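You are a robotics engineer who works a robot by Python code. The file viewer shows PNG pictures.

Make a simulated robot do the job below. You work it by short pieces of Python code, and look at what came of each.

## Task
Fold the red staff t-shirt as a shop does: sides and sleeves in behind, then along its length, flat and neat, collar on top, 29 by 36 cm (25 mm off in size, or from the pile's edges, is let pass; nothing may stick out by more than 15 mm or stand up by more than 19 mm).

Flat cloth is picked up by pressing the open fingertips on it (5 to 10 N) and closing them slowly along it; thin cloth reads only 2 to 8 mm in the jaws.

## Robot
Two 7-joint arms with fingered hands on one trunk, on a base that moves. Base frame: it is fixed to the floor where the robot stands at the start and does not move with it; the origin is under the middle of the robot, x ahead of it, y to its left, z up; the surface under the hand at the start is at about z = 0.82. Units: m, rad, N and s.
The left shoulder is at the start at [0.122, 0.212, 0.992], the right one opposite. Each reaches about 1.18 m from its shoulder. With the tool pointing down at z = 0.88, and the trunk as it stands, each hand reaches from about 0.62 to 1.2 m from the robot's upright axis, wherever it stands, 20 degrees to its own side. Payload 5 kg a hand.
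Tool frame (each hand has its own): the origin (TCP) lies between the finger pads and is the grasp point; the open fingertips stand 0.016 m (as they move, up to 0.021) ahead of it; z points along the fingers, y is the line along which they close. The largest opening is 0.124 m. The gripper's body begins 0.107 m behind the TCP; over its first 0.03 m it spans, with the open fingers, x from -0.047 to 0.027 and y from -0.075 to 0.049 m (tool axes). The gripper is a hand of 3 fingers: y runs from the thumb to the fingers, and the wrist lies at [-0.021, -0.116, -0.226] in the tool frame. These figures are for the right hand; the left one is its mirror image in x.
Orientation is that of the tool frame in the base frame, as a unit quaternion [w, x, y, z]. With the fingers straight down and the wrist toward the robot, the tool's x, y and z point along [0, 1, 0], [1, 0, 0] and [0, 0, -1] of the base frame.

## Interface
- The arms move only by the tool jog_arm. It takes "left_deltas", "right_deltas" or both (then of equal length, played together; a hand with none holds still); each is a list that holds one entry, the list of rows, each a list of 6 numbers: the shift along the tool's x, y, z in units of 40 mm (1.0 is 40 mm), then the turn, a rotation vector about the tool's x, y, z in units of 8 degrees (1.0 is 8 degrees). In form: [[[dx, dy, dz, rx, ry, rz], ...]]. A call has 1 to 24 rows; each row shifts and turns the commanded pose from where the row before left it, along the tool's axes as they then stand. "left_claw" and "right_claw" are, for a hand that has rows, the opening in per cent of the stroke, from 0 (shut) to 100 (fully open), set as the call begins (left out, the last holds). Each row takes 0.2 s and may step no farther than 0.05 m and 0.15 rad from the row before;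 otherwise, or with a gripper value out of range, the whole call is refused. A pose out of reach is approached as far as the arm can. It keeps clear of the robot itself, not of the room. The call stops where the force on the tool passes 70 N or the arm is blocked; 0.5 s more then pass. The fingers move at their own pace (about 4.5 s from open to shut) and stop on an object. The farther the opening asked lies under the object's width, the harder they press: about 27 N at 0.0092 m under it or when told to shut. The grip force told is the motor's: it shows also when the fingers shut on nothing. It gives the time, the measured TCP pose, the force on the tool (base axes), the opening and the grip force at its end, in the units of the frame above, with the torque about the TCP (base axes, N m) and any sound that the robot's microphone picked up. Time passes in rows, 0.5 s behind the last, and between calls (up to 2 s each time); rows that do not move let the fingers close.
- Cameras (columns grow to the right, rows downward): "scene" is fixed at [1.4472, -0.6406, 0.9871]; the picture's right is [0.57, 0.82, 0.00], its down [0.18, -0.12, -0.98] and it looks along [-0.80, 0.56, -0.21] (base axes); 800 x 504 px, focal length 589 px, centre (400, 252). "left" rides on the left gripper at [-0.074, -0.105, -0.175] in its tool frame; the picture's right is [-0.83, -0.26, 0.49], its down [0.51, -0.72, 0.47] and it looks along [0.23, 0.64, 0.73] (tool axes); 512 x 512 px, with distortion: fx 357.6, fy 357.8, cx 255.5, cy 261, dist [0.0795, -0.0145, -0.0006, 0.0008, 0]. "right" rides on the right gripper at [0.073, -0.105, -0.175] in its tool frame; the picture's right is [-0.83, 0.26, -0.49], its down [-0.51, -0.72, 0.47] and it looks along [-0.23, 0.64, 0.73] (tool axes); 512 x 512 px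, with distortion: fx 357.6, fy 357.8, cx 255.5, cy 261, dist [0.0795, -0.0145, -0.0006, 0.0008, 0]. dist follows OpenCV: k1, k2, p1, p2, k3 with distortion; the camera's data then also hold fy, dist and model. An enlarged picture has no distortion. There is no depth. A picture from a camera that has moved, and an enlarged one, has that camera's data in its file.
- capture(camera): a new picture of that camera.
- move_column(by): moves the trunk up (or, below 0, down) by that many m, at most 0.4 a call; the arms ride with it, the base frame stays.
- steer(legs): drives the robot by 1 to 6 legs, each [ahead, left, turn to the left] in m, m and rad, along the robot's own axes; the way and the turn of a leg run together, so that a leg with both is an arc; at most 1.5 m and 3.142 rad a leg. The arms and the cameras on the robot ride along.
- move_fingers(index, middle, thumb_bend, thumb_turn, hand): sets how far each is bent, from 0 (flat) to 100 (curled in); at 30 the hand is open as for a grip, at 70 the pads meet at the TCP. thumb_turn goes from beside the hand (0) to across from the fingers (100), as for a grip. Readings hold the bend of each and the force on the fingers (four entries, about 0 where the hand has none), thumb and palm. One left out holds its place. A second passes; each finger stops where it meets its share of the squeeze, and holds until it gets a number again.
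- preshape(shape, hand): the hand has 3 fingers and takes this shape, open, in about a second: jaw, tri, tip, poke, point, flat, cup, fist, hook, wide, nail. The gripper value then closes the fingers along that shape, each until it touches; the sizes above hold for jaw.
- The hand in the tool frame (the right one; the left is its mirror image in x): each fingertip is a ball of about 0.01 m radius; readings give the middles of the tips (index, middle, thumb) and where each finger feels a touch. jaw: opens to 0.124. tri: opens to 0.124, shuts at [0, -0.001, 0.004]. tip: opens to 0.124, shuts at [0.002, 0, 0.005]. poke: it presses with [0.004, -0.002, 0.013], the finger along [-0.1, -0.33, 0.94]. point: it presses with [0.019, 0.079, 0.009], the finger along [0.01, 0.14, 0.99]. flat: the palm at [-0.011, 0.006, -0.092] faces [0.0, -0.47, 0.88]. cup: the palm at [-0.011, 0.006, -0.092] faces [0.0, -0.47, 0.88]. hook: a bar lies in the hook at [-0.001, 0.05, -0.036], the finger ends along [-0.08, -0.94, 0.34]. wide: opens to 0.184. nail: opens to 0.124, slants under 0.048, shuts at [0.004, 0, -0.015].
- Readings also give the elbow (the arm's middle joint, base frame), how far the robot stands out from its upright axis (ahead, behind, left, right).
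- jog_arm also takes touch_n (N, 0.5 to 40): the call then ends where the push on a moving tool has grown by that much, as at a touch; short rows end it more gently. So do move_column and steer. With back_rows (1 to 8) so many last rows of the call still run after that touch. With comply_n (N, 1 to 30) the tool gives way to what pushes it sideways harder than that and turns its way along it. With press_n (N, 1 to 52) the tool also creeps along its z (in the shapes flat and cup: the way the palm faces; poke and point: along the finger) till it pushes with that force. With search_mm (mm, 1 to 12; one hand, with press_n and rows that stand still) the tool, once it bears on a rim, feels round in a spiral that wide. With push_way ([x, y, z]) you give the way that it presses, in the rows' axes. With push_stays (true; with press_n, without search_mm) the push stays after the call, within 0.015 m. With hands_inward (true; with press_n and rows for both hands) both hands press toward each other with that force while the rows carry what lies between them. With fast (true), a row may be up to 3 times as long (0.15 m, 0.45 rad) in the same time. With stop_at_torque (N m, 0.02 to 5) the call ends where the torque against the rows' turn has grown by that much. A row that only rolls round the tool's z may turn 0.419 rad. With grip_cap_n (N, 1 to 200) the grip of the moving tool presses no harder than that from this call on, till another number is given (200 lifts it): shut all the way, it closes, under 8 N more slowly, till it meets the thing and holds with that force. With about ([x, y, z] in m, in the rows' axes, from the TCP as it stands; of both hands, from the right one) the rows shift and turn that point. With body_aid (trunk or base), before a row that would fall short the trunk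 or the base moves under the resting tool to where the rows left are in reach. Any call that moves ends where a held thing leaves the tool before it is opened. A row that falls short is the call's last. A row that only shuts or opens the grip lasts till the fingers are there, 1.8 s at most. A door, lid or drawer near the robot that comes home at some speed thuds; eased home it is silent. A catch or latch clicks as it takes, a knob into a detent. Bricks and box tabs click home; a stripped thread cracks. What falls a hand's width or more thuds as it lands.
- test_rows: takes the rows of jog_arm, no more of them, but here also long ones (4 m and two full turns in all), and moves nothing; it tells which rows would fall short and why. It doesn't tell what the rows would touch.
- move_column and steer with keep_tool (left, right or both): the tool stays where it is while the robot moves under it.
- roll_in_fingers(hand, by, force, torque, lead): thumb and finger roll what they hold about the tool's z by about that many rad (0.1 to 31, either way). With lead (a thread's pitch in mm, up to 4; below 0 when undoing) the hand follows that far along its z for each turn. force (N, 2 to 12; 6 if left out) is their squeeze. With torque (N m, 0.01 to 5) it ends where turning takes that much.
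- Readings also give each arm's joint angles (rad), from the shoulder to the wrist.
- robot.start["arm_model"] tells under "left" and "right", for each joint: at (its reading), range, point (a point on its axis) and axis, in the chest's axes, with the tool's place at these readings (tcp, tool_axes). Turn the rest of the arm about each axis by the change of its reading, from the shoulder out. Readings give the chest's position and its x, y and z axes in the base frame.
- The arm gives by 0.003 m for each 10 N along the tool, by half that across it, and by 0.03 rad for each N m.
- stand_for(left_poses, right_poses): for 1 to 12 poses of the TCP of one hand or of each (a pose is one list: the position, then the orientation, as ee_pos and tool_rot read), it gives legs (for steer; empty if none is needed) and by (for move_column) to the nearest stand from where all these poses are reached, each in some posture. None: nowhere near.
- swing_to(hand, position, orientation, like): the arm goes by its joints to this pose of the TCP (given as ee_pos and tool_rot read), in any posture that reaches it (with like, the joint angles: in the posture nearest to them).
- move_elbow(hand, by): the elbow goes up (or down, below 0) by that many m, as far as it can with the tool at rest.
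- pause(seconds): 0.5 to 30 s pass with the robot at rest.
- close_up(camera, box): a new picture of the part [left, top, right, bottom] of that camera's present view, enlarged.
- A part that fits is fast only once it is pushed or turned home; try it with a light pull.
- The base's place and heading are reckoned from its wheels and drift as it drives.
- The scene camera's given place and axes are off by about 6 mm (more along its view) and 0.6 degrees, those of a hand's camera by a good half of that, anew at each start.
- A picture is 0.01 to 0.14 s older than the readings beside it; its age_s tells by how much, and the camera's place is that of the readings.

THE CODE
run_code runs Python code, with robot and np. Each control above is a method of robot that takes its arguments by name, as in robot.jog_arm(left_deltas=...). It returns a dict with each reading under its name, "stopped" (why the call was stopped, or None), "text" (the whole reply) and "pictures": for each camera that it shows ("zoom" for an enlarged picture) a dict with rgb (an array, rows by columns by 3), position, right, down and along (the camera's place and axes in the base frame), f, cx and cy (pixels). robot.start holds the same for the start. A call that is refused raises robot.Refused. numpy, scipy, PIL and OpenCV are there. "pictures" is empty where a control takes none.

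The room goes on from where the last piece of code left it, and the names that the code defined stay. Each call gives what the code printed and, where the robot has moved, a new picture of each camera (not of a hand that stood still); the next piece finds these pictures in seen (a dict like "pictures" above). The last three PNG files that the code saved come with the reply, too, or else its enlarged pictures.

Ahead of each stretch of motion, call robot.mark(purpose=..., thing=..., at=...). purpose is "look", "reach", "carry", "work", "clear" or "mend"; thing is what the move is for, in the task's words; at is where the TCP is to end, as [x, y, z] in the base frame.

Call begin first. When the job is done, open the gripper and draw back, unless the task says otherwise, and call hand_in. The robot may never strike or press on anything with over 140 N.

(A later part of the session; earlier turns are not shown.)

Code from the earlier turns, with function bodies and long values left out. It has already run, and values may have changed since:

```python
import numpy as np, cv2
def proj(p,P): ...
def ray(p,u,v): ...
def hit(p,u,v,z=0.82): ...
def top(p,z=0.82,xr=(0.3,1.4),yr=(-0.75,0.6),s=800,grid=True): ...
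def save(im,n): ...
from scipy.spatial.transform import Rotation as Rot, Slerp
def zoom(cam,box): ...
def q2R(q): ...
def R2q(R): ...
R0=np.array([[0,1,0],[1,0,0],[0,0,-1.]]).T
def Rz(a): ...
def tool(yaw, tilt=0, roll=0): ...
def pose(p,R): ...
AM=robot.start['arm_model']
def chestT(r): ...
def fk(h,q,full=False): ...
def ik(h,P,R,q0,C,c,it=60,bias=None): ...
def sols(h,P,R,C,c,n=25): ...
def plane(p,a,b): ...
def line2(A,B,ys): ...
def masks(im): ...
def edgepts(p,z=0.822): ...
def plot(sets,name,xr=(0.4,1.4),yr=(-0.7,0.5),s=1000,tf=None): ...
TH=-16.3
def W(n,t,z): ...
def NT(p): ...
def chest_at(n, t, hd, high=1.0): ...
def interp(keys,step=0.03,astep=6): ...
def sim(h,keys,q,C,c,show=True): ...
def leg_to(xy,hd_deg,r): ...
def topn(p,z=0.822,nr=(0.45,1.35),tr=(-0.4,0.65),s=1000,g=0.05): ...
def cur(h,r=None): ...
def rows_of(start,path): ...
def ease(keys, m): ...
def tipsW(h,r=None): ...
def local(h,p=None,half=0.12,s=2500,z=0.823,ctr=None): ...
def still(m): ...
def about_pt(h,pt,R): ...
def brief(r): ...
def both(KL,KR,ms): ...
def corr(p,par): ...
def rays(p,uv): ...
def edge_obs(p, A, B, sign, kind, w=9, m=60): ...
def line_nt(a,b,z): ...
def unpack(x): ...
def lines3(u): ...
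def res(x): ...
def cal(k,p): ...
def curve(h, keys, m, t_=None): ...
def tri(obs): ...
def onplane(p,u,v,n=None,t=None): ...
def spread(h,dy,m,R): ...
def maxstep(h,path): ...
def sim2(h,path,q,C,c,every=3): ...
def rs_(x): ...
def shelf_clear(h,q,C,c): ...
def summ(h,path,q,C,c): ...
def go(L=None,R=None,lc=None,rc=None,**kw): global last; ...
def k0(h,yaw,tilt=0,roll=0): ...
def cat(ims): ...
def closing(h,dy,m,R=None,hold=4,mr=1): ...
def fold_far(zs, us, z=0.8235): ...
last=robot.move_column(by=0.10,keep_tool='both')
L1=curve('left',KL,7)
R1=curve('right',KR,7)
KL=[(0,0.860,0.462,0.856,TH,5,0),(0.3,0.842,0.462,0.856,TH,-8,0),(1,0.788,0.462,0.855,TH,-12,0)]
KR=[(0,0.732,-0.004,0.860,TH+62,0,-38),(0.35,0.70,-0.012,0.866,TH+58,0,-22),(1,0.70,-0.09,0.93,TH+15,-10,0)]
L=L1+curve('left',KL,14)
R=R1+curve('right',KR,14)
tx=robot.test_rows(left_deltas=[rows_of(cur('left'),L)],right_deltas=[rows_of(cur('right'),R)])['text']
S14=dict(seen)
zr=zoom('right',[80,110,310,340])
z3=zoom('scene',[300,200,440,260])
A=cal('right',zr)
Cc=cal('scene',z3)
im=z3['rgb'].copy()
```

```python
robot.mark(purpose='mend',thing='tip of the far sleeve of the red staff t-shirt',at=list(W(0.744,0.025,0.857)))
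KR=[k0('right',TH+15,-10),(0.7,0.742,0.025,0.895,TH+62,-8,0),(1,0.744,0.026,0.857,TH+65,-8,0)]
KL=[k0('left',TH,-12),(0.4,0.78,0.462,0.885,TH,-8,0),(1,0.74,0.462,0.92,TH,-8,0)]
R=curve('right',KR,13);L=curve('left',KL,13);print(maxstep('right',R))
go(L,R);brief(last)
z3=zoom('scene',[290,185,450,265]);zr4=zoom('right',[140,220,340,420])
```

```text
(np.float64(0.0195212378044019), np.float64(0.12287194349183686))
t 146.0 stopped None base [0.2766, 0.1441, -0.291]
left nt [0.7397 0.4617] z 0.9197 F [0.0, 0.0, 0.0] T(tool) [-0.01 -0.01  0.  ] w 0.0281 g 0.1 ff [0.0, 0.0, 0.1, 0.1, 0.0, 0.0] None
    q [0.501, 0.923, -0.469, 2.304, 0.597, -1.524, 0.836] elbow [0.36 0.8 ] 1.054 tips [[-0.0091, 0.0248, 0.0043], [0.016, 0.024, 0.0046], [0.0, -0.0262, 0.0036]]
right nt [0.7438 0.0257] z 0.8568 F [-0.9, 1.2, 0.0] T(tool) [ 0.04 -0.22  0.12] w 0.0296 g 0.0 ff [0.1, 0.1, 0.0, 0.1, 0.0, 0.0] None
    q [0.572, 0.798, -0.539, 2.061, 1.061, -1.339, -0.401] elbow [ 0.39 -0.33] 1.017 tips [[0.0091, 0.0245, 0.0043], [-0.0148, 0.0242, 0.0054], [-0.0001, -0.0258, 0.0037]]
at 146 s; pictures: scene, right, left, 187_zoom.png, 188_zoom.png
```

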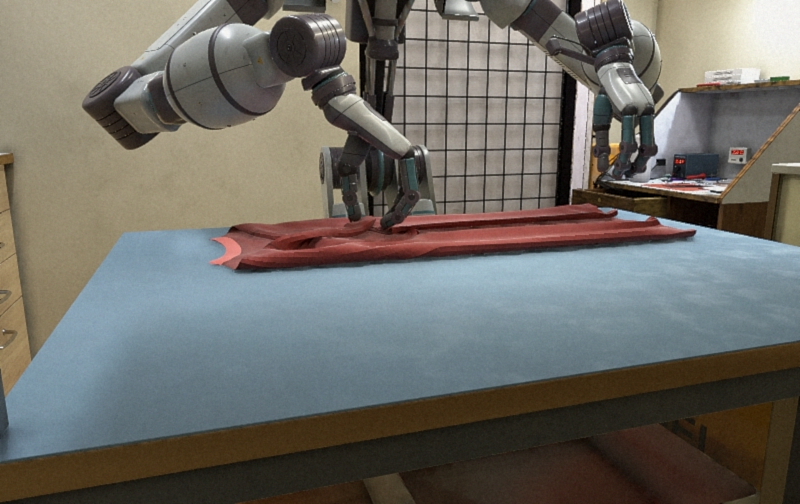

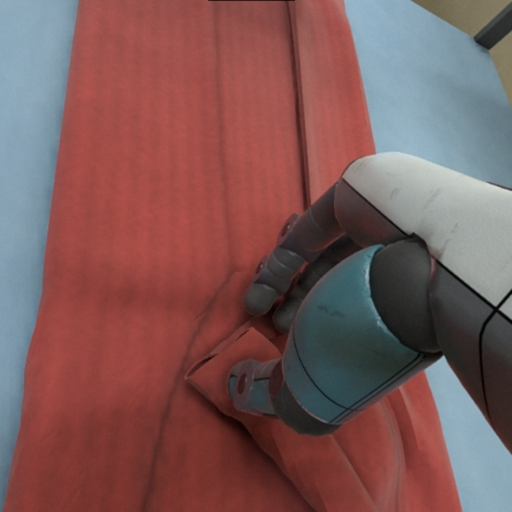

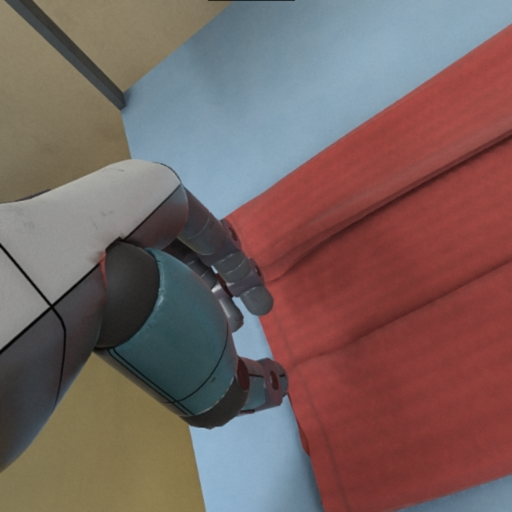

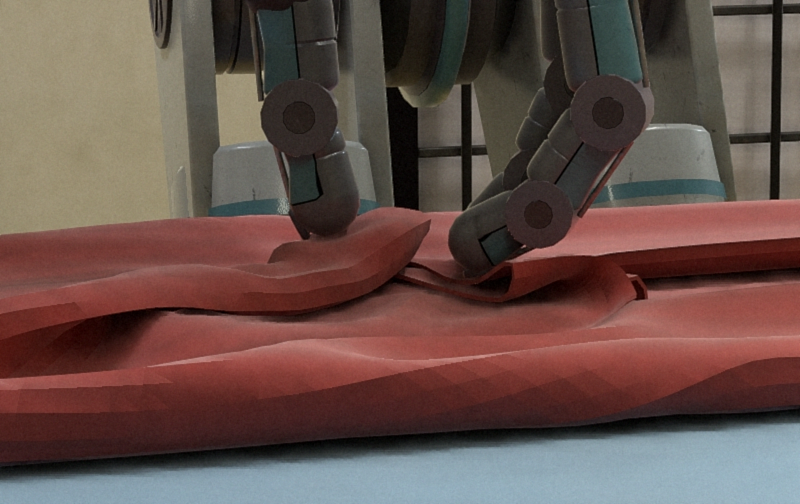

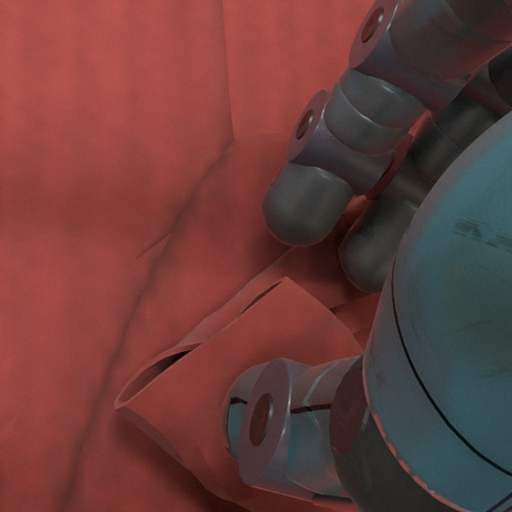

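```python
P,Q=cur('right');pth=closing('right',-0.011,5,None,3);pth=[(p-[0,0,0.002*min(1,(i+1)/2)],q) for i,(p,q) in enumerate(pth)]
go(R=pth,rc=0,grip_cap_n=14);brief(last)
KR=[k0('right',TH+65,-8),(1,0.728,-0.008,0.888,TH+52,10,0)]
go(R=curve('right',KR,6));brief(last)
z3=zoom('scene',[220,170,450,290]);zr4=zoom('right',[140,220,380,460])
```

```text
t 148.1 stopped None base [0.2766, 0.1441, -0.291]
left nt [0.7399 0.4616] z 0.9195 F [0.1, 0.1, -0.2] T(tool) [-0.01 -0.03  0.01] w 0.0281 g 0.0 ff [0.0, 0.0, 0.0, 0.0, 0.0, 0.1] None
    q [0.501, 0.923, -0.471, 2.304, 0.599, -1.524, 0.836] elbow [0.36 0.8 ] 1.0541 tips [[-0.0091, 0.0248, 0.0043], [0.016, 0.024, 0.0046], [0.0, -0.0262, 0.0036]]
right nt [0.7392 0.0157] z 0.8549 F [-0.9, 1.1, 0.3] T(tool) [ 0.04 -0.23  0.11] w 0.0 g 13.4 ff [0.0, 0.1, 0.0, 0.0, 0.1, 0.0] None
    q [0.553, 0.819, -0.527, 2.068, 1.072, -1.325, -0.414] elbow [ 0.38 -0.34] 1.0222 tips [[0.0093, 0.0087, 0.0054], [-0.0161, 0.0031, 0.0047], [0.0, -0.0103, 0.0051]]
t 149.9 stopped None base [0.2766, 0.1441, -0.291]
left nt [0.7397 0.4617] z 0.9196 F [-0.1, -0.3, -0.1] T(tool) [-0.01  0.04 -0.03] w 0.0281 g 0.1 ff [0.1, 0.1, 0.1, 0.0, 0.0, 0.0] None
    q [0.501, 0.923, -0.469, 2.304, 0.599, -1.524, 0.836] elbow [0.36 0.8 ] 1.0541 tips [[-0.0091, 0.0248, 0.0043], [0.016, 0.024, 0.0046], [0.0, -0.0262, 0.0036]]
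right nt [ 0.7276 -0.0076] z 0.8878 F [-0.8, 0.6, -0.2] T(tool) [-0.08 -0.14  0.11] w 0.0 g 13.8 ff [0.0, 0.0, 0.0, 0.0, 0.0, 0.0] None
    q [0.232, 0.922, -0.244, 2.182, 1.148, -0.946, -0.361] elbow [ 0.28 -0.37] 1.043 tips [[0.0103, 0.0079, 0.0059], [-0.0152, 0.0029, 0.0052], [0.0009, -0.0089, 0.0055]]
at 150 s; pictures: scene, right, 192_zoom.png, 193_zoom.png
```

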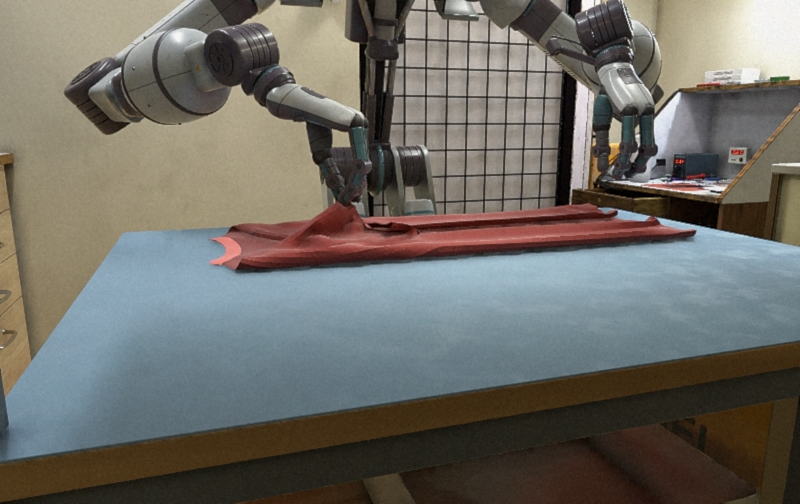

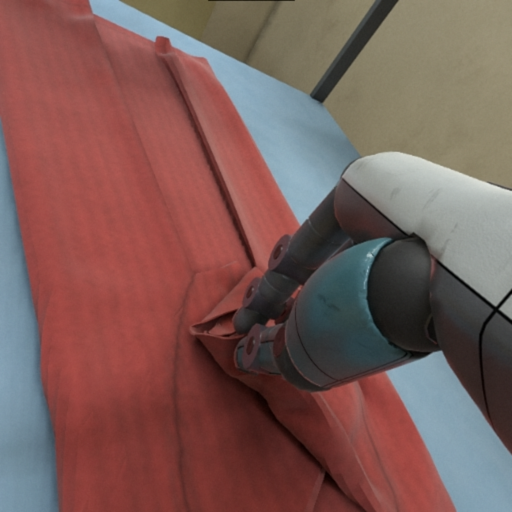

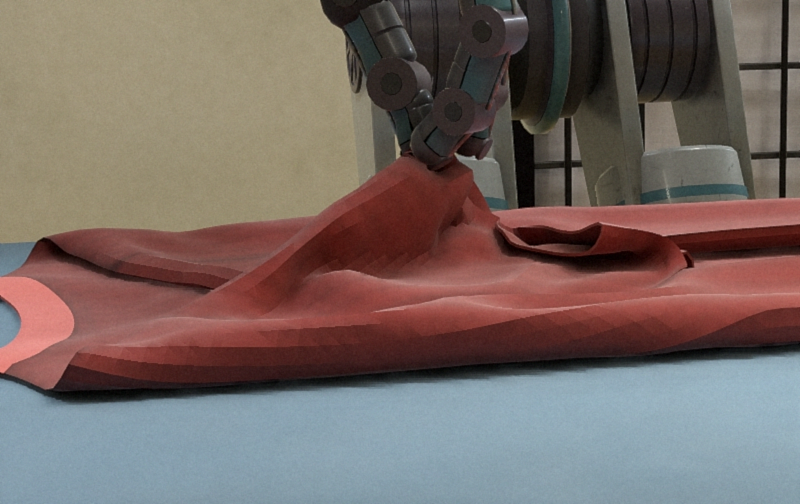

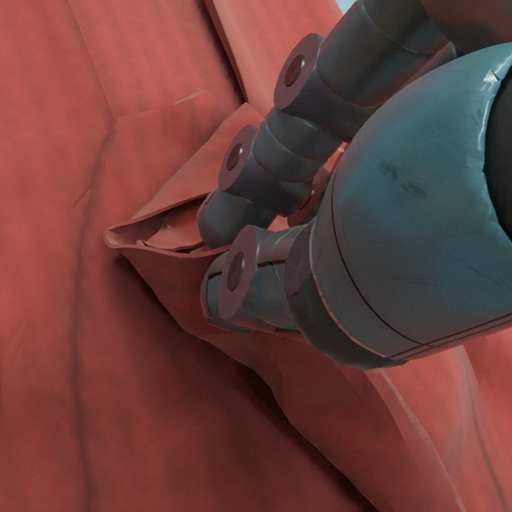

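```python
KR=[k0('right',TH+52,10),(0.5,0.712,-0.026,0.884,TH+36,22,0),(1,0.699,-0.036,0.862,TH+20,32,0)]
R=curve('right',KR,9)
tx=robot.test_rows(right_deltas=[rows_of(cur('right'),R)])['text'];assert tx.startswith('every'),tx
robot.mark(purpose='mend',thing='tip of the far sleeve of the red staff t-shirt',at=list(R[-1][0]))
go(R=R);brief(last)
zs=zoom('scene',[190,170,490,330]);z3=zoom('scene',[220,170,450,290]);print(fold_far(zs,range(125,800,75)).T)
```

```text
t 152.1 stopped None base [0.2766, 0.1442, -0.291]
left nt [0.7397 0.462 ] z 0.9197 F [0.0, 0.1, -0.2] T(tool) [-0.02 -0.01  0.  ] w 0.0281 g 0.0 ff [0.0, 0.0, 0.0, 0.0, 0.0, 0.0] None
    q [0.501, 0.923, -0.471, 2.302, 0.599, -1.524, 0.834] elbow [0.36 0.8 ] 1.0539 tips [[-0.0091, 0.0248, 0.0043], [0.016, 0.024, 0.0046], [0.0, -0.0262, 0.0036]]
right nt [ 0.6991 -0.0363] z 0.8624 F [-0.7, -0.3, -0.8] T(tool) [-0.21  0.08 -0.01] w 0.0 g 13.8 ff [0.0, 0.0, 0.0, 0.0, 0.0, 0.0] None
    q [-0.267, 0.503, 0.082, 2.286, 0.658, -0.508, -0.195] elbow [ 0.07 -0.23] 0.9628 tips [[0.0103, 0.0079, 0.0059], [-0.015, 0.0022, 0.0049], [0.0009, -0.0089, 0.0055]]
[[ 0.881  0.892  0.895  0.894  0.892  0.895  0.895  0.896  0.896]
 [-0.18  -0.149 -0.118 -0.084 -0.049 -0.015  0.022  0.059  0.098]]
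at 152 s; pictures: scene, right, 197_zoom.png, 198_zoom.png
```

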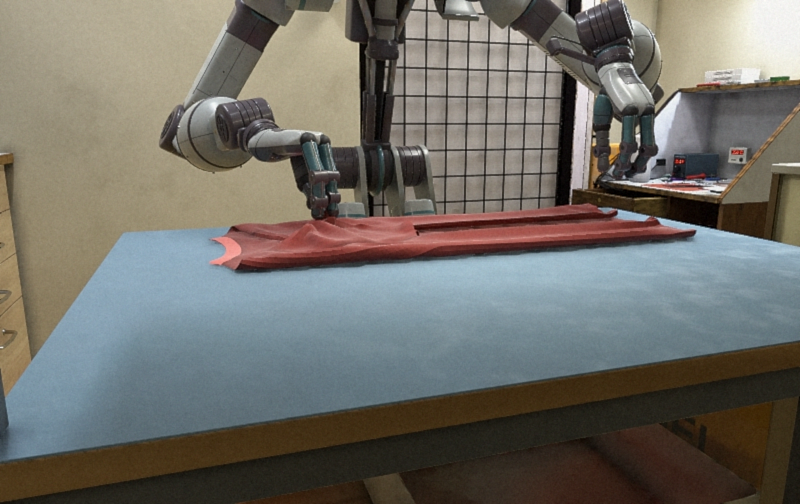

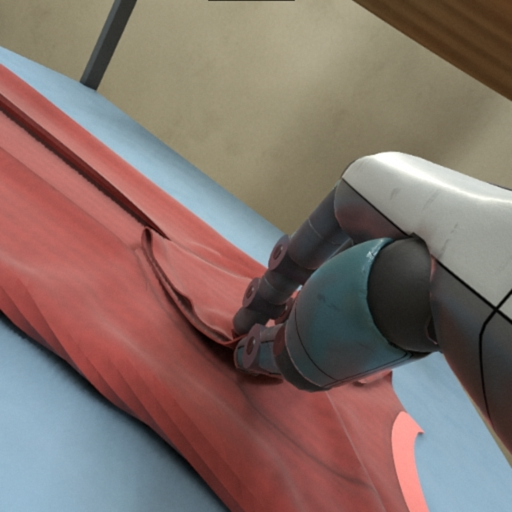

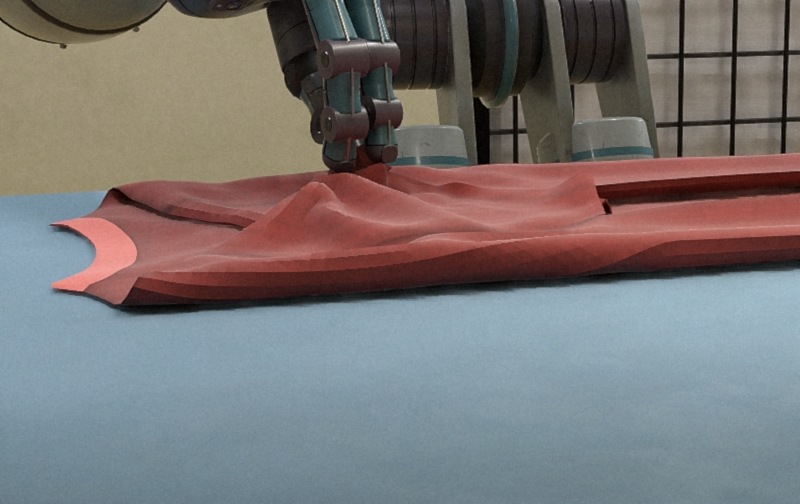

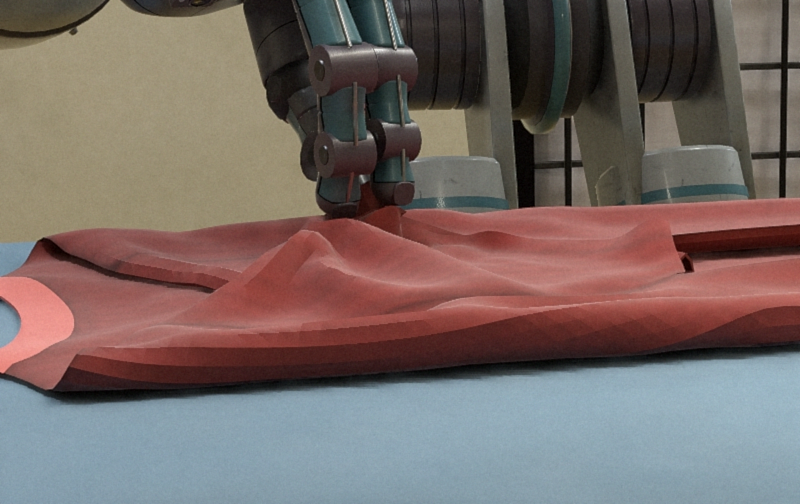

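```python
KR=[k0('right',TH+20,32),(1,0.687,-0.028,0.858,TH+10,32,0)]
go(R=curve('right',KR,4));brief(last)
zs=zoom('scene',[190,170,490,330]);z3=zoom('scene',[220,170,450,290]);print(fold_far(zs,range(125,800,75)).T)
```

```text
t 153.5 stopped None base [0.2766, 0.1441, -0.291]
left nt [0.7399 0.4617] z 0.9195 F [0.4, -0.3, -0.2] T(tool) [ 0.07  0.02 -0.  ] w 0.0281 g 0.1 ff [0.0, 0.0, 0.1, 0.0, 0.1, 0.0] None
    q [0.501, 0.923, -0.471, 2.302, 0.599, -1.524, 0.834] elbow [0.36 0.8 ] 1.054 tips [[-0.0091, 0.0248, 0.0043], [0.016, 0.024, 0.0046], [0.0, -0.0262, 0.0036]]
right nt [ 0.6869 -0.0281] z 0.8579 F [-0.7, -0.5, -0.9] T(tool) [-0.22  0.12 -0.03] w 0.0 g 14.7 ff [0.1, 0.0, 0.0, 0.1, 0.1, 0.0] None
    q [-0.29, 0.239, 0.112, 2.344, 0.417, -0.592, -0.155] elbow [ 0.04 -0.11] 0.9279 tips [[0.0103, 0.0079, 0.0059], [-0.015, 0.0022, 0.0049], [0.0009, -0.0089, 0.0055]]
[[ 0.883  0.886  0.891  0.892  0.888  0.891  0.891  0.892  0.896]
 [-0.18  -0.149 -0.117 -0.084 -0.048 -0.013  0.023  0.061  0.098]]
at 154 s; pictures: scene, right, 201_zoom.png, 202_zoom.png
```

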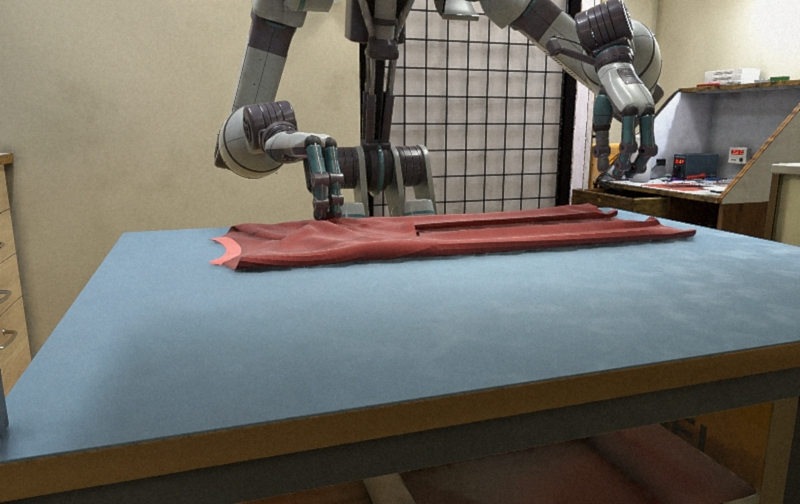

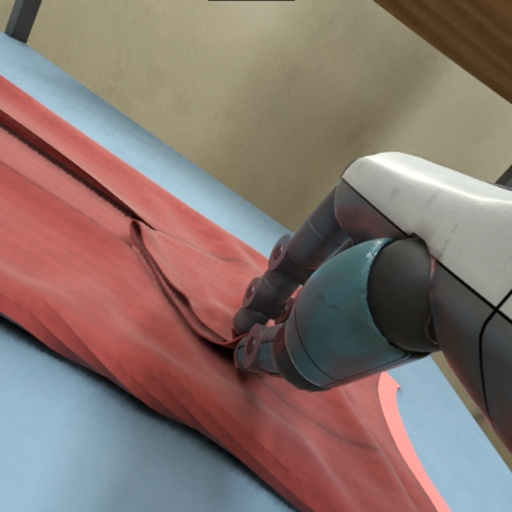

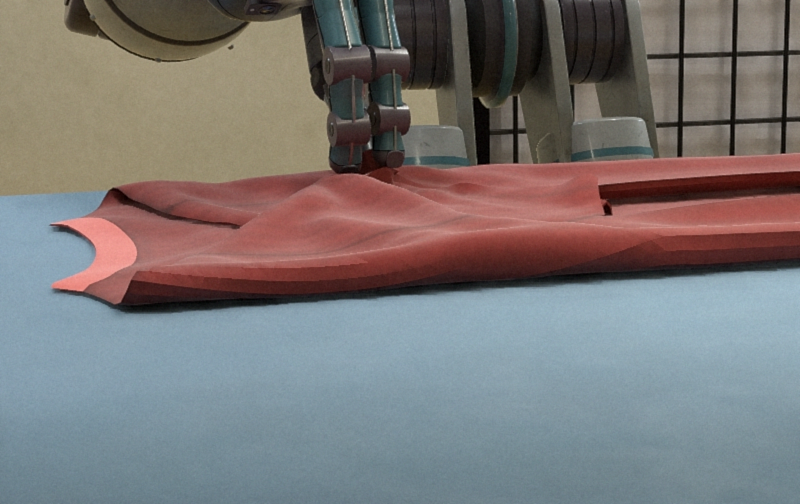

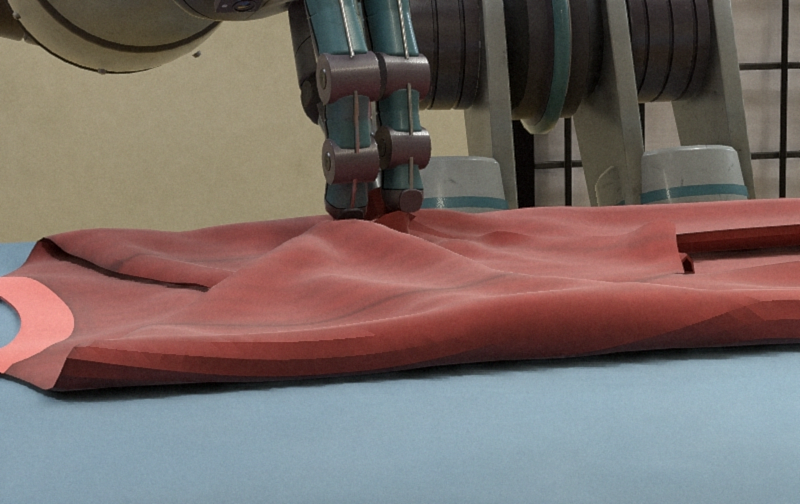

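```python
robot.mark(purpose='clear',thing='far sleeve of the red staff t-shirt',at=list(W(0.70,-0.11,0.94)))
KR=[k0('right',TH+10,32),(0.45,0.684,-0.028,0.858,TH+10,22,0),(1,0.65,-0.03,0.862,TH+8,0,0)]
R1=curve('right',KR,9)
KR=[(0,0.65,-0.03,0.862,TH+8,0,0),(0.35,0.645,-0.04,0.895,TH+8,-5,0),(1,0.70,-0.12,0.945,TH+10,-12,0)]
R=R1+curve('right',KR,9)
tx=robot.test_rows(right_deltas=[rows_of(cur('right'),R)])['text'];assert tx.startswith('every'),tx
go(R=R,rc=24);brief(last)
zs=zoom('scene',[190,170,490,330]);zs2=zoom('scene',[460,160,760,310])
p=cal('right',robot.capture(camera='right')['pictures']['right'])
save(topn(p,z=0.831,nr=(0.57,1.0),tr=(-0.25,0.35),s=1900,g=0.02),'a.png');save(zs['rgb'],'b.png');save(zs2['rgb'],'c.png')
```

```text
t 157.7 stopped None base [0.2766, 0.1441, -0.291]
left nt [0.74   0.4615] z 0.9195 F [0.2, 0.0, 0.1] T(tool) [ 0.03 -0.02  0.  ] w 0.0281 g 0.1 ff [0.0, 0.0, 0.1, 0.0, 0.0, 0.1] None
    q [0.503, 0.923, -0.469, 2.304, 0.599, -1.525, 0.836] elbow [0.36 0.8 ] 1.053 tips [[-0.0091, 0.0248, 0.0043], [0.016, 0.024, 0.0046], [0.0, -0.0262, 0.0036]]
right nt [ 0.701  -0.1207] z 0.945 F [-0.1, -0.3, -0.1] T(tool) [-0.01  0.03 -0.01] w 0.0289 g 0.0 ff [0.1, 0.0, 0.0, 0.1, 0.1, 0.0] None
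    q [0.271, 0.567, 0.126, 2.307, 0.663, -1.801, 0.148] elbow [ 0.29 -0.26] 0.9388 tips [[0.009, 0.0252, 0.0054], [-0.0147, 0.0253, 0.0046], [-0.0004, -0.0261, 0.0035]]
at 158 s; pictures: scene, right, a.png, b.png, c.png
```

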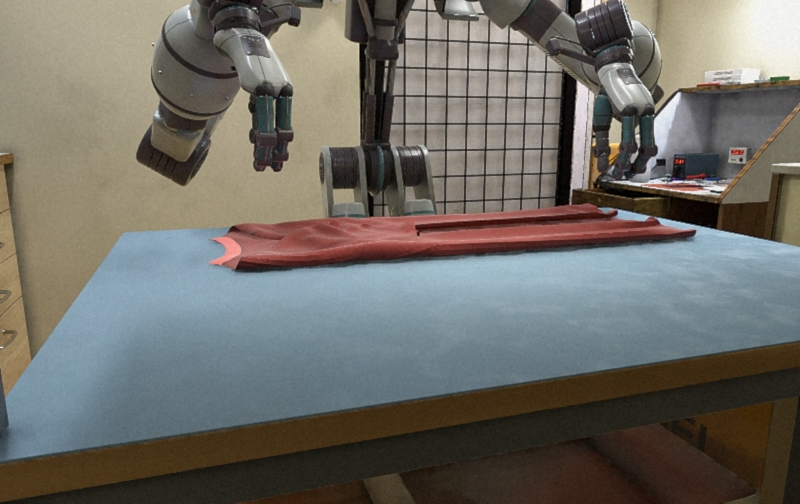

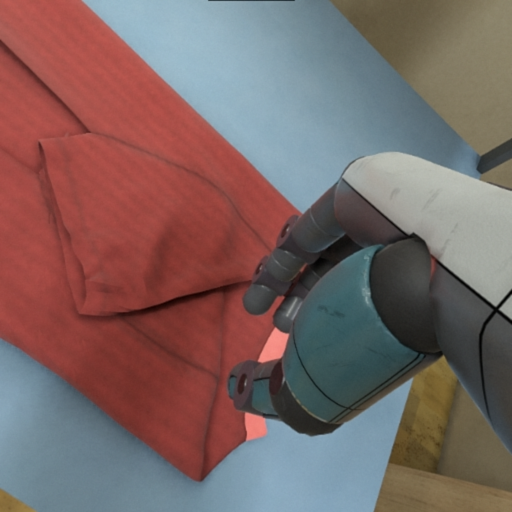

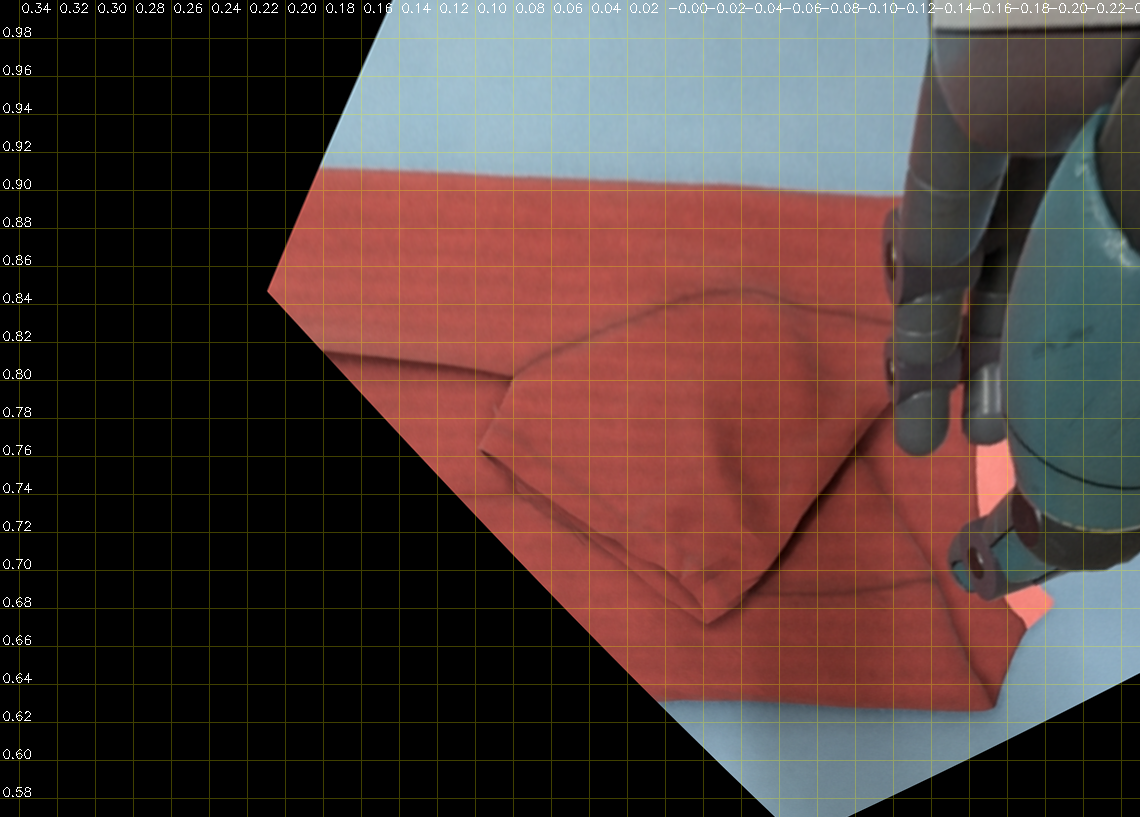

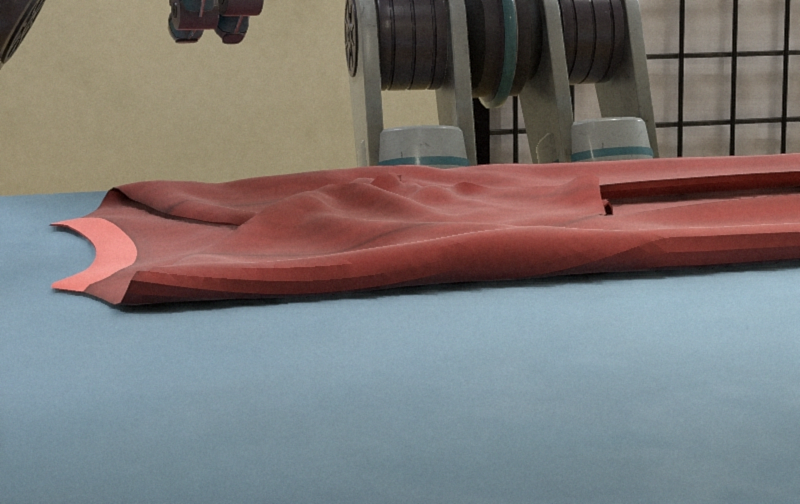

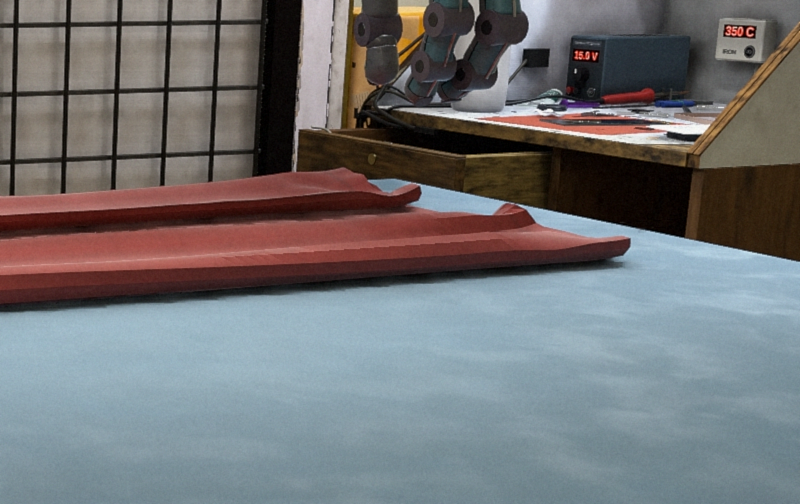

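```python
import time,itertools
MD={h:dict(ax=np.array(AM[h]['axis'])/np.linalg.norm(AM[h]['axis'],axis=1)[:,None],pt=np.array(AM[h]['point']),at=np.array(AM[h]['at']),tcp=np.array(AM[h]['tcp']),R=np.array(AM[h]['tool_axes']).T,rg=np.array(AM[h]['range'])) for h in AM}
for h in MD:
    m=MD[h];m['K']=[np.array([[0,-a[2],a[1]],[a[2],0,-a[0]],[-a[1],a[0],0]]) for a in m['ax']];m['K2']=[k@k for k in m['K']]
    u_,_,v_=np.linalg.svd(m['R']);m['R']=u_@v_
I3=np.eye(3)
def fk(h,q,full=False):
    m=MD[h];R=I3;t=np.zeros(3);pts=np.empty((7,3));axs=np.empty((7,3));d=np.asarray(q)-m['at'];s=np.sin(d);c_=1-np.cos(d)
    for i in range(7):
        p=m['pt'][i];pts[i]=R@p+t;axs[i]=R@m['ax'][i]
        R=R@(I3+s[i]*m['K'][i]+c_[i]*m['K2'][i]);t=pts[i]-R@p
    P=R@m['tcp']+t;Rt=R@m['R']
    return (P,Rt,pts,axs) if full else (P,Rt)
def rv(M):
    v=0.5*np.array([M[2,1]-M[1,2],M[0,2]-M[2,0],M[1,0]-M[0,1]]);s=np.linalg.norm(v)
    return v*(np.arctan2(s,(np.trace(M)-1)/2)/s) if s>1e-9 else v
def ik(h,P,R,q0,C,c,it=40):
    rg=MD[h]['rg'];q=np.array(q0,float);Pc=C.T@(np.array(P)-c);Rc=C.T@R
    for i in range(it):
        p,Rt,pts,axs=fk(h,q,True);e=np.r_[Pc-p,0.3*rv(Rc@Rt.T)]
        if np.linalg.norm(e)<5e-4: break
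        J=np.r_[np.cross(axs,p-pts).T,0.3*axs.T]
        for _ in range(3):
            dq=J.T@np.linalg.solve(J@J.T+1e-4*np.eye(6),e)
            bad=((q<=rg[:,0]+1e-6)&(dq<0))|((q>=rg[:,1]-1e-6)&(dq>0))
            if not bad.any():break
            J[:,bad]=0
        dq*=min(1,0.3/max(1e-9,np.abs(dq).max()));q=np.clip(q+dq,rg[:,0],rg[:,1])
    return q,np.linalg.norm(e),C@pts[3]+c
def balls(h,q,C,c):
    P,Rt,pts,axs=fk(h,q,True);pw=pts@C.T+c;Pw=C@P+c;Rw=C@Rt;sx=1 if h=='right' else -1
    B=[pw[5],pw[3],Pw+Rw@[0.073*sx,-0.105,-0.175],Pw+Rw@[0,0.015,-0.11],Pw+Rw@[-0.01*sx,-0.05,-0.15],Pw+Rw@[0,0.025,-0.05]]+[pw[3]+(pw[5]-pw[3])*a for a in (0.2,0.4,0.6,0.8)]+[pw[1]+(pw[3]-pw[1])*a for a in (0.45,0.7)]
    return np.array(B),np.array([0.066,0.07,0.025,0.045,0.05,0.03,0.065,0.068,0.068,0.06,0.06,0.06])
def env(B,r):
    nt=NT(B)
    sh=(np.hypot(np.maximum(0,0.925-nt[:,0]),np.maximum(0,1.2-B[:,2]))-r).min()
    k=[0,1,2,4,6,7,8,9,10,11]
    tb=(np.sqrt(np.maximum(0,0.56-nt[:,0])**2+np.maximum(0,nt[:,1]-0.59)**2+np.maximum(0,B[:,2]-0.825)**2)-r)[k].min()
    return sh,tb
def torso(B,r,C,c):
    T=np.array([c+C@[0,y,z] for y,z in [(0,0),(0.15,0),(-0.15,0),(0,-0.2),(0,-0.4),(0,0.2)]]);rt=np.array([0.11,0.1,0.1,0.08,0.1,0.14])
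    return (np.linalg.norm(B[:10,None]-T[None],axis=2)-r[:10,None]-rt[None]).min()
def toolN(roll,tilt,yaw=0):
    # roll about the table's n axis (>0: fingers toward +t), then own tilt
    return Rz(TH)@Rot.from_euler('x',roll,degrees=True).as_matrix()@Rz(yaw)@Rot.from_euler('y',-tilt,degrees=True).as_matrix()@R0
def lastpath(tend,r0,r1,tl=(0,25,8),tr=(15,0,0)):
    ta=tend-0.29;out={}
    for h,n,ti in [('left',0.882,tl),('right',0.645,tr)]:
        K=[(-0.15,0.84,r0,ti[0]),(-0.155,0.95,r0-8,0.5*(ti[0]+ti[1])),(-0.155,1.07,r0-18,ti[1]),(ta-0.06,1.10,-8,ti[1]),(ta+0.06,1.07,r1*0.5,ti[1]),(ta+0.18,0.96,r1*0.8,0.5*(ti[1]+ti[2])),(tend,0.865,r1,ti[2])]
        out[h]=interp([(W(n,t,z),toolN(ro,ti_)) for t,z,ro,ti_ in K],0.07,14);out[h]=[(W(n,-0.15,0.84),toolN(r0,ti[0]))]+out[h]
        out[h]=[(W(n,*np.array([np.interp(a,range(7),[k[j] for k in K]) for j in (0,1)])),toolN(*[np.interp(a,range(7),[k[j] for k in K]) for j in (2,3)])) for a in np.arange(0,6.01,0.5)]
    return out
seeds=[[0.5,0.9,-0.47,2.3,0.6,-1.5,0.83],[1.1,1.2,-1.0,1.8,1.0,-1.1,0.6],[1.6,1.0,-1.6,1.5,1.0,-1.0,0.6],[1.2,0.4,-0.7,1.3,0.6,-1.4,0.8],[2.0,0.5,-1.9,1.2,1.0,-1.0,1.0]]
def track(h,path,q,C,c):
    qs=[];w=0
    for P,R in path:
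        q,e,_=ik(h,P,R,q,C,c);qs.append(q);w=max(w,e)
        if w>0.004: return None
    rg=MD[h]['rg'];Q=np.array(qs);mg=np.minimum(Q-rg[:,0],rg[:,1]-Q).min()
    Bs=[balls(h,x,C,c) for x in qs];e_=np.array([env(*b) for b in Bs]).min(0);to=min(torso(*b,C,c) for b in Bs)
    return dict(qs=Q,mg=mg,B=np.array([b[0] for b in Bs]),r=Bs[0][1],sh=e_[0],tb=e_[1],to=to,el=Q[:,3].min())
def evalstand(nb,tb,hd,hi,PP):
    C,c=chest_at(nb,tb,hd,hi);T={}
    for h in ['left','right']:
        T[h]=[x for x in (track(h,PP[h],s,C,c) for s in seeds) if x]
        if not T[h]: return None
    best=None
    for a in T['left']:
        for b in T['right']:
            d=(np.linalg.norm(a['B'][:,:,None]-b['B'][:,None],axis=3)-a['r'][:,None]-b['r'][None]).min()
            sc=min(d,a['sh']+0.01,b['sh'],a['tb']+0.02,b['tb']+0.02,a['to'],b['to'],0.3*a['mg'],0.3*b['mg'],0.1*a['el'])
            if best is None or sc>best[0]: best=(sc,d,a,b)
    return best
PP=lastpath(0.29,25,-55);t0=time.time();out=[]
for nb,tb,hd in itertools.product([0.1,0.22],[0.15,0.25,0.35],[-40,-20,0]):
    b=evalstand(nb,tb,hd,1.13,PP)
    if b: out.append((b[0],nb,tb,hd,b))
    if time.time()-t0>50: print('time');break
for sc,nb,tb,hd,b in sorted(out,key=lambda x:-x[0]): print('%.3f'%sc,nb,tb,hd,'arms %.3f'%b[1],[{k:round(float(x[k]),3) for k in ('mg','sh','tb','to','el')} for x in b[2:]])
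print(time.time()-t0)
```

```text
-0.056 0.1 0.35 -40 arms -0.056 [{'mg': 0.0, 'sh': 0.031, 'tb': 0.063, 'to': 0.328, 'el': 0.509}, {'mg': 0.0, 'sh': 0.22, 'tb': 0.058, 'to': 0.131, 'el': 1.547}]
-0.056 0.1 0.25 -40 arms -0.056 [{'mg': 0.0, 'sh': 0.031, 'tb': 0.063, 'to': 0.318, 'el': 1.047}, {'mg': 0.0, 'sh': 0.22, 'tb': 0.058, 'to': 0.19, 'el': 1.437}]
-0.056 0.1 0.25 -20 arms -0.056 [{'mg': 0.0, 'sh': 0.031, 'tb': 0.063, 'to': 0.289, 'el': 0.569}, {'mg': 0.0, 'sh': 0.22, 'tb': 0.058, 'to': 0.223, 'el': 1.562}]
-0.056 0.1 0.15 0 arms -0.056 [{'mg': 0.0, 'sh': 0.031, 'tb': 0.063, 'to': 0.266, 'el': 0.645}, {'mg': 0.0, 'sh': 0.22, 'tb': 0.058, 'to': 0.21, 'el': 1.492}]
0.899327278137207
at 158 s; pictures: none, as the robot has not moved
```

```python
def lastpath2(tend,r0,r1,til,tir,yl,yr,za=1.09):
    ta=tend-0.29;out={}
    ts=[-0.15,-0.155,-0.155,ta-0.06,ta+0.06,ta+0.18,tend];zs_=[0.84,0.95,za-0.03,za,za-0.025,0.96,0.865];ro=[r0,r0-8,r0-18,-8,r1*0.5,r1*0.8,r1]
    for h,n,ti,yw in [('left',0.882,til,yl),('right',0.645,tir,yr)]:
        out[h]=[(W(n,np.interp(a,range(7),ts),np.interp(a,range(7),zs_)),toolN(np.interp(a,range(7),ro),np.interp(a,[0,2,4,6],[ti[0],ti[1],ti[1],ti[2]]),np.interp(a,[0,3,6],yw))) for a in np.arange(0,6.01,0.5)]
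    return out
def mk(x):
    nb,tb,hd,hi,tl1,tl2,tr1,tr2,yl0,yl1,yl2,yr0,yr1,yr2=x
    return (nb,tb,hd,hi),lastpath2(0.29,20,-52,(0,tl1,tl2),(12,tr1,tr2),(yl0,yl1,yl2),(yr0,yr1,yr2))
lo=np.array([0.0,0.05,-55,0.7,-5,-20,-10,-15,-20,-35,-25,-10,-15,-25]);hi_=np.array([0.25,0.45,10,1.26,30,20,35,30,10,15,25,20,35,25])
def score(x):
    s,PP=mk(x);b=evalstand(*s,PP)
    return (b[0] if b else -1),b
rng=np.random.default_rng(1);t0=time.time();pop=[]
x=np.array([0.12,0.25,-25,1.1,12,0,12,10,-10,-15,0,5,10,0.]);pop.append((*score(x),x))
while time.time()-t0<55:
    if len(pop)<60: x=rng.uniform(lo,hi_)
    else:
        top_=sorted(pop,key=lambda p:-p[0])[:6];x=np.clip(top_[rng.integers(6)][2]+rng.normal(size=14)*(hi_-lo)*0.1*(rng.random(14)<0.5),lo,hi_)
    pop.append((*score(x),x))
print(len(pop))
def rep(p): print('%.3f'%p[0],p[2].round(2),'arms %.3f'%p[1][1],[{k:round(float(y[k]),3) for k in ('mg','sh','tb','to','el')} for y in p[1][2:]])
for p in sorted(pop,key=lambda p:-p[0])[:5]: rep(p)
```

```text
783
0.037 [  0.12   0.45 -45.79   1.08  23.45   4.82  35.    18.13 -17.38 -16.25
 -19.58  -4.18  11.95   2.57] arms 0.037 [{'mg': 0.41, 'sh': 0.027, 'tb': 0.055, 'to': 0.33, 'el': 0.526}, {'mg': 0.288, 'sh': 0.263, 'tb': 0.076, 'to': 0.165, 'el': 1.412}]
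0.037 [  0.1    0.43 -45.64   1.1   23.3    5.82  35.    12.13 -17.38 -16.25
 -20.63  -4.18  11.95   2.57] arms 0.037 [{'mg': 0.434, 'sh': 0.027, 'tb': 0.051, 'to': 0.332, 'el': 0.56}, {'mg': 0.338, 'sh': 0.263, 'tb': 0.073, 'to': 0.181, 'el': 1.401}]
0.037 [  0.12   0.45 -45.64   1.05  23.3    5.82  35.    20.06 -17.38 -16.25
 -18.61  -4.18  11.95   2.57] arms 0.037 [{'mg': 0.396, 'sh': 0.027, 'tb': 0.054, 'to': 0.33, 'el': 0.551}, {'mg': 0.278, 'sh': 0.263, 'tb': 0.077, 'to': 0.168, 'el': 1.427}]
0.037 [  0.12   0.45 -45.64   1.05  23.3    5.82  35.    20.06 -17.38 -16.25
 -17.72  -4.18  11.95   2.57] arms 0.037 [{'mg': 0.396, 'sh': 0.027, 'tb': 0.056, 'to': 0.33, 'el': 0.551}, {'mg': 0.278, 'sh': 0.263, 'tb': 0.077, 'to': 0.168, 'el': 1.427}]
0.037 [  0.14   0.45 -42.28   1.07  23.3    6.97  35.    20.06 -20.   -16.25
 -18.61  -2.16  11.4    2.57] arms 0.038 [{'mg': 0.323, 'sh': 0.027, 'tb': 0.051, 'to': 0.325, 'el': 0.527}, {'mg': 0.213, 'sh': 0.263, 'tb': 0.077, 'to': 0.159, 'el': 1.484}]
at 158 s; pictures: none, as the robot has not moved
```

```python
def lastpath2(tend,r0,r1,til,tir,yl,yr,za=1.09):
    ta=tend-0.29;out={}
    ts=[-0.15,-0.155,-0.16,ta-0.06,ta+0.06,ta+0.18,tend];zs_=[0.84,0.95,za-0.03,za,za-0.025,0.96,0.868];ro=[r0,r0-38,r1+14,r1+4,r1,r1,r1]
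    for h,n,ti,yw in [('left',0.882,til,yl),('right',0.645,tir,yr)]:
        out[h]=[(W(n,np.interp(a,range(7),ts),np.interp(a,range(7),zs_)),toolN(np.interp(a,range(7),ro),np.interp(a,[0,2,4,6],[ti[0],ti[1],ti[1],ti[2]]),np.interp(a,[0,3,6],yw))) for a in np.arange(0,6.01,0.5)]
    return out
def mk(x):
    nb,tb,hd,hi,tl1,tl2,tr1,tr2,yl0,yl1,yl2,yr0,yr1,yr2=x
    return (nb,tb,hd,hi),lastpath2(0.31,28,-55,(0,tl1,tl2),(14,tr1,tr2),(yl0,yl1,yl2),(yr0,yr1,yr2))
lo=np.array([0.0,0.15,-60,0.7,-5,-15,-5,-5,-18,-25,-25,-8,-20,-20]);hi_=np.array([0.25,0.5,0,1.26,30,20,35,30,5,15,20,15,25,20])
def score(x):
    s,PP=mk(x);b=evalstand(*s,PP)
    return ((b[0]-0.00004*np.abs(x[4:]).sum()) if b else -1),b
best0=[p[2] for p in sorted(pop,key=lambda p:-p[0])[:3]]
t0=time.time();pop=[(*score(np.clip(x,lo,hi_)),np.clip(x,lo,hi_)) for x in best0]
while time.time()-t0<80:
    if len(pop)<100: x=rng.uniform(lo,hi_)
    else:
        top_=sorted(pop,key=lambda p:-p[0])[:6];x=np.clip(top_[rng.integers(6)][2]+rng.normal(size=14)*(hi_-lo)*0.1*(rng.random(14)<0.4),lo,hi_)
    pop.append((*score(x),x))
print(len(pop))
for p in sorted(pop,key=lambda p:-p[0])[:5]: rep(p)
bp=sorted(pop,key=lambda p:-p[0])[0]
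for y in bp[1][2:]:
    for i in range(0,13,3): print(y['qs'][i].round(2),'wrist',NT(y['B'][i][0]).round(2),y['B'][i][0][2].round(2),'elbow',NT(y['B'][i][1]).round(2),y['B'][i][1][2].round(2))
```

```text
1152
0.042 [  0.16   0.35 -51.06   1.17  20.45   1.06  35.     2.27 -15.93 -19.53
 -15.16   8.82   1.39   5.23] arms 0.047 [{'mg': 0.281, 'sh': 0.037, 'tb': 0.059, 'to': 0.307, 'el': 1.058}, {'mg': 0.158, 'sh': 0.268, 'tb': 0.071, 'to': 0.118, 'el': 1.421}]
0.042 [  0.11   0.4  -45.82   1.11  20.3   -0.58  35.     0.09 -13.72 -21.17
 -12.08  14.99   3.78  -0.84] arms 0.047 [{'mg': 0.442, 'sh': 0.037, 'tb': 0.063, 'to': 0.332, 'el': 0.544}, {'mg': 0.178, 'sh': 0.268, 'tb': 0.059, 'to': 0.171, 'el': 1.234}]
0.041 [ 1.300e-01  4.000e-01 -4.582e+01  1.110e+00  2.030e+01 -1.980e+00
  3.500e+01 -3.470e+00 -1.420e+01 -2.117e+01 -1.313e+01  1.478e+01
 -1.000e-02  3.030e+00] arms 0.047 [{'mg': 0.399, 'sh': 0.037, 'tb': 0.064, 'to': 0.326, 'el': 0.659}, {'mg': 0.177, 'sh': 0.268, 'tb': 0.067, 'to': 0.163, 'el': 1.292}]
0.041 [  0.16   0.35 -51.06   1.17  20.3   -0.75  35.     2.27 -16.08 -19.53
 -12.06  10.91   4.22   5.23] arms 0.047 [{'mg': 0.282, 'sh': 0.036, 'tb': 0.063, 'to': 0.305, 'el': 1.059}, {'mg': 0.158, 'sh': 0.268, 'tb': 0.071, 'to': 0.122, 'el': 1.399}]
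0.041 [  0.13   0.4  -45.82   1.11  20.3   -1.98  35.     0.09 -14.28 -21.17
 -14.9   15.     3.78   3.03] arms 0.047 [{'mg': 0.375, 'sh': 0.037, 'tb': 0.063, 'to': 0.329, 'el': 0.658}, {'mg': 0.176, 'sh': 0.268, 'tb': 0.066, 'to': 0.097, 'el': 1.291}]
[ 1.22  0.29 -0.84  1.06  0.11 -1.73  0.89] wrist [ 0.78 -0.21] 1.06 elbow [0.67 0.22] 1.07
[ 0.88  0.58 -0.58  1.81 -0.09 -1.26  1.43] wrist [ 0.73 -0.01] 1.14 elbow [0.69 0.41] 1.01
[ 0.52  0.74 -0.31  2.11 -0.31 -0.97  1.86] wrist [0.71 0.14] 1.13 elbow [0.66 0.56] 1.0
[-0.11  0.89  0.11  2.2  -0.39 -0.64  2.18] wrist [0.72 0.33] 1.06 elbow [0.58 0.75] 1.06
[-0.51  0.84  0.38  1.94 -0.41 -0.03  2.3 ] wrist [0.77 0.52] 0.95 elbow [0.5  0.84] 1.11
[ 1.08  0.51 -1.07  1.42  1.73 -0.74 -0.47] wrist [ 0.48 -0.28] 0.99 elbow [ 0.05 -0.19] 1.04
[ 1.15  0.65 -1.12  2.    0.46 -0.69  0.12] wrist [ 0.44 -0.13] 1.15 elbow [ 0.01 -0.22] 1.08
[ 1.09  0.48 -1.17  2.27 -0.06 -1.04  0.03] wrist [0.42 0.04] 1.19 elbow [ 0.07 -0.19] 1.04
[ 0.91  0.15 -1.43  2.21 -0.46 -1.41 -0.02] wrist [0.44 0.24] 1.12 elbow [ 0.16 -0.05] 0.95
[ 0.65 -0.24 -1.61  1.68 -0.73 -1.75  0.09] wrist [0.52 0.47] 1.02 elbow [0.23 0.16] 0.91
at 158 s; pictures: none, as the robot has not moved
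```

```python
lg=leg_to(W(0.14,0.37,0),TH-48,last);print(lg)
robot.mark(purpose='reach',thing='shoulders of the red staff t-shirt',at=list(W(0.667,0.15,0.92)))
last=robot.steer(legs=[lg],keep_tool='right');brief(last);print(last['stands out'],last['chest position'])
```

```text
[-0.1448264536549707, 0.10880037146218988, -0.8312467090323539]
t 164.8 stopped None base [0.2371, 0.3164, -1.137]
left nt [0.667  0.1451] z 0.9194 F [-0.1, -0.1, -0.1] T(tool) [ 0.    0.02 -0.01] w 0.0281 g 0.0 ff [0.0, 0.0, 0.0, 0.1, 0.1, 0.0] None
    q [0.503, 0.923, -0.469, 2.304, 0.599, -1.525, 0.836] elbow [0.67 0.65] 1.053 tips [[-0.0091, 0.0248, 0.0043], [0.016, 0.024, 0.0046], [0.0, -0.0262, 0.0036]]
right nt [ 0.6953 -0.1274] z 0.9443 F [0.2, 1.3, 0.0] T(tool) [-0.01 -0.2   0.11] w 0.0289 g 0.0 ff [0.0, 0.0, 0.0, 0.0, 0.0, 0.1] None
    q [1.049, 0.052, -0.607, 1.431, 0.644, -1.618, -0.302] elbow [ 0.23 -0.07] 1.0189 tips [[0.009, 0.0252, 0.0054], [-0.0147, 0.0253, 0.0046], [-0.0004, -0.0261, 0.0035]]
[0.81, 0.26, 0.68, 0.3] [0.2439, 0.3006, 1.3451]
at 165 s; pictures: scene, right, left
```

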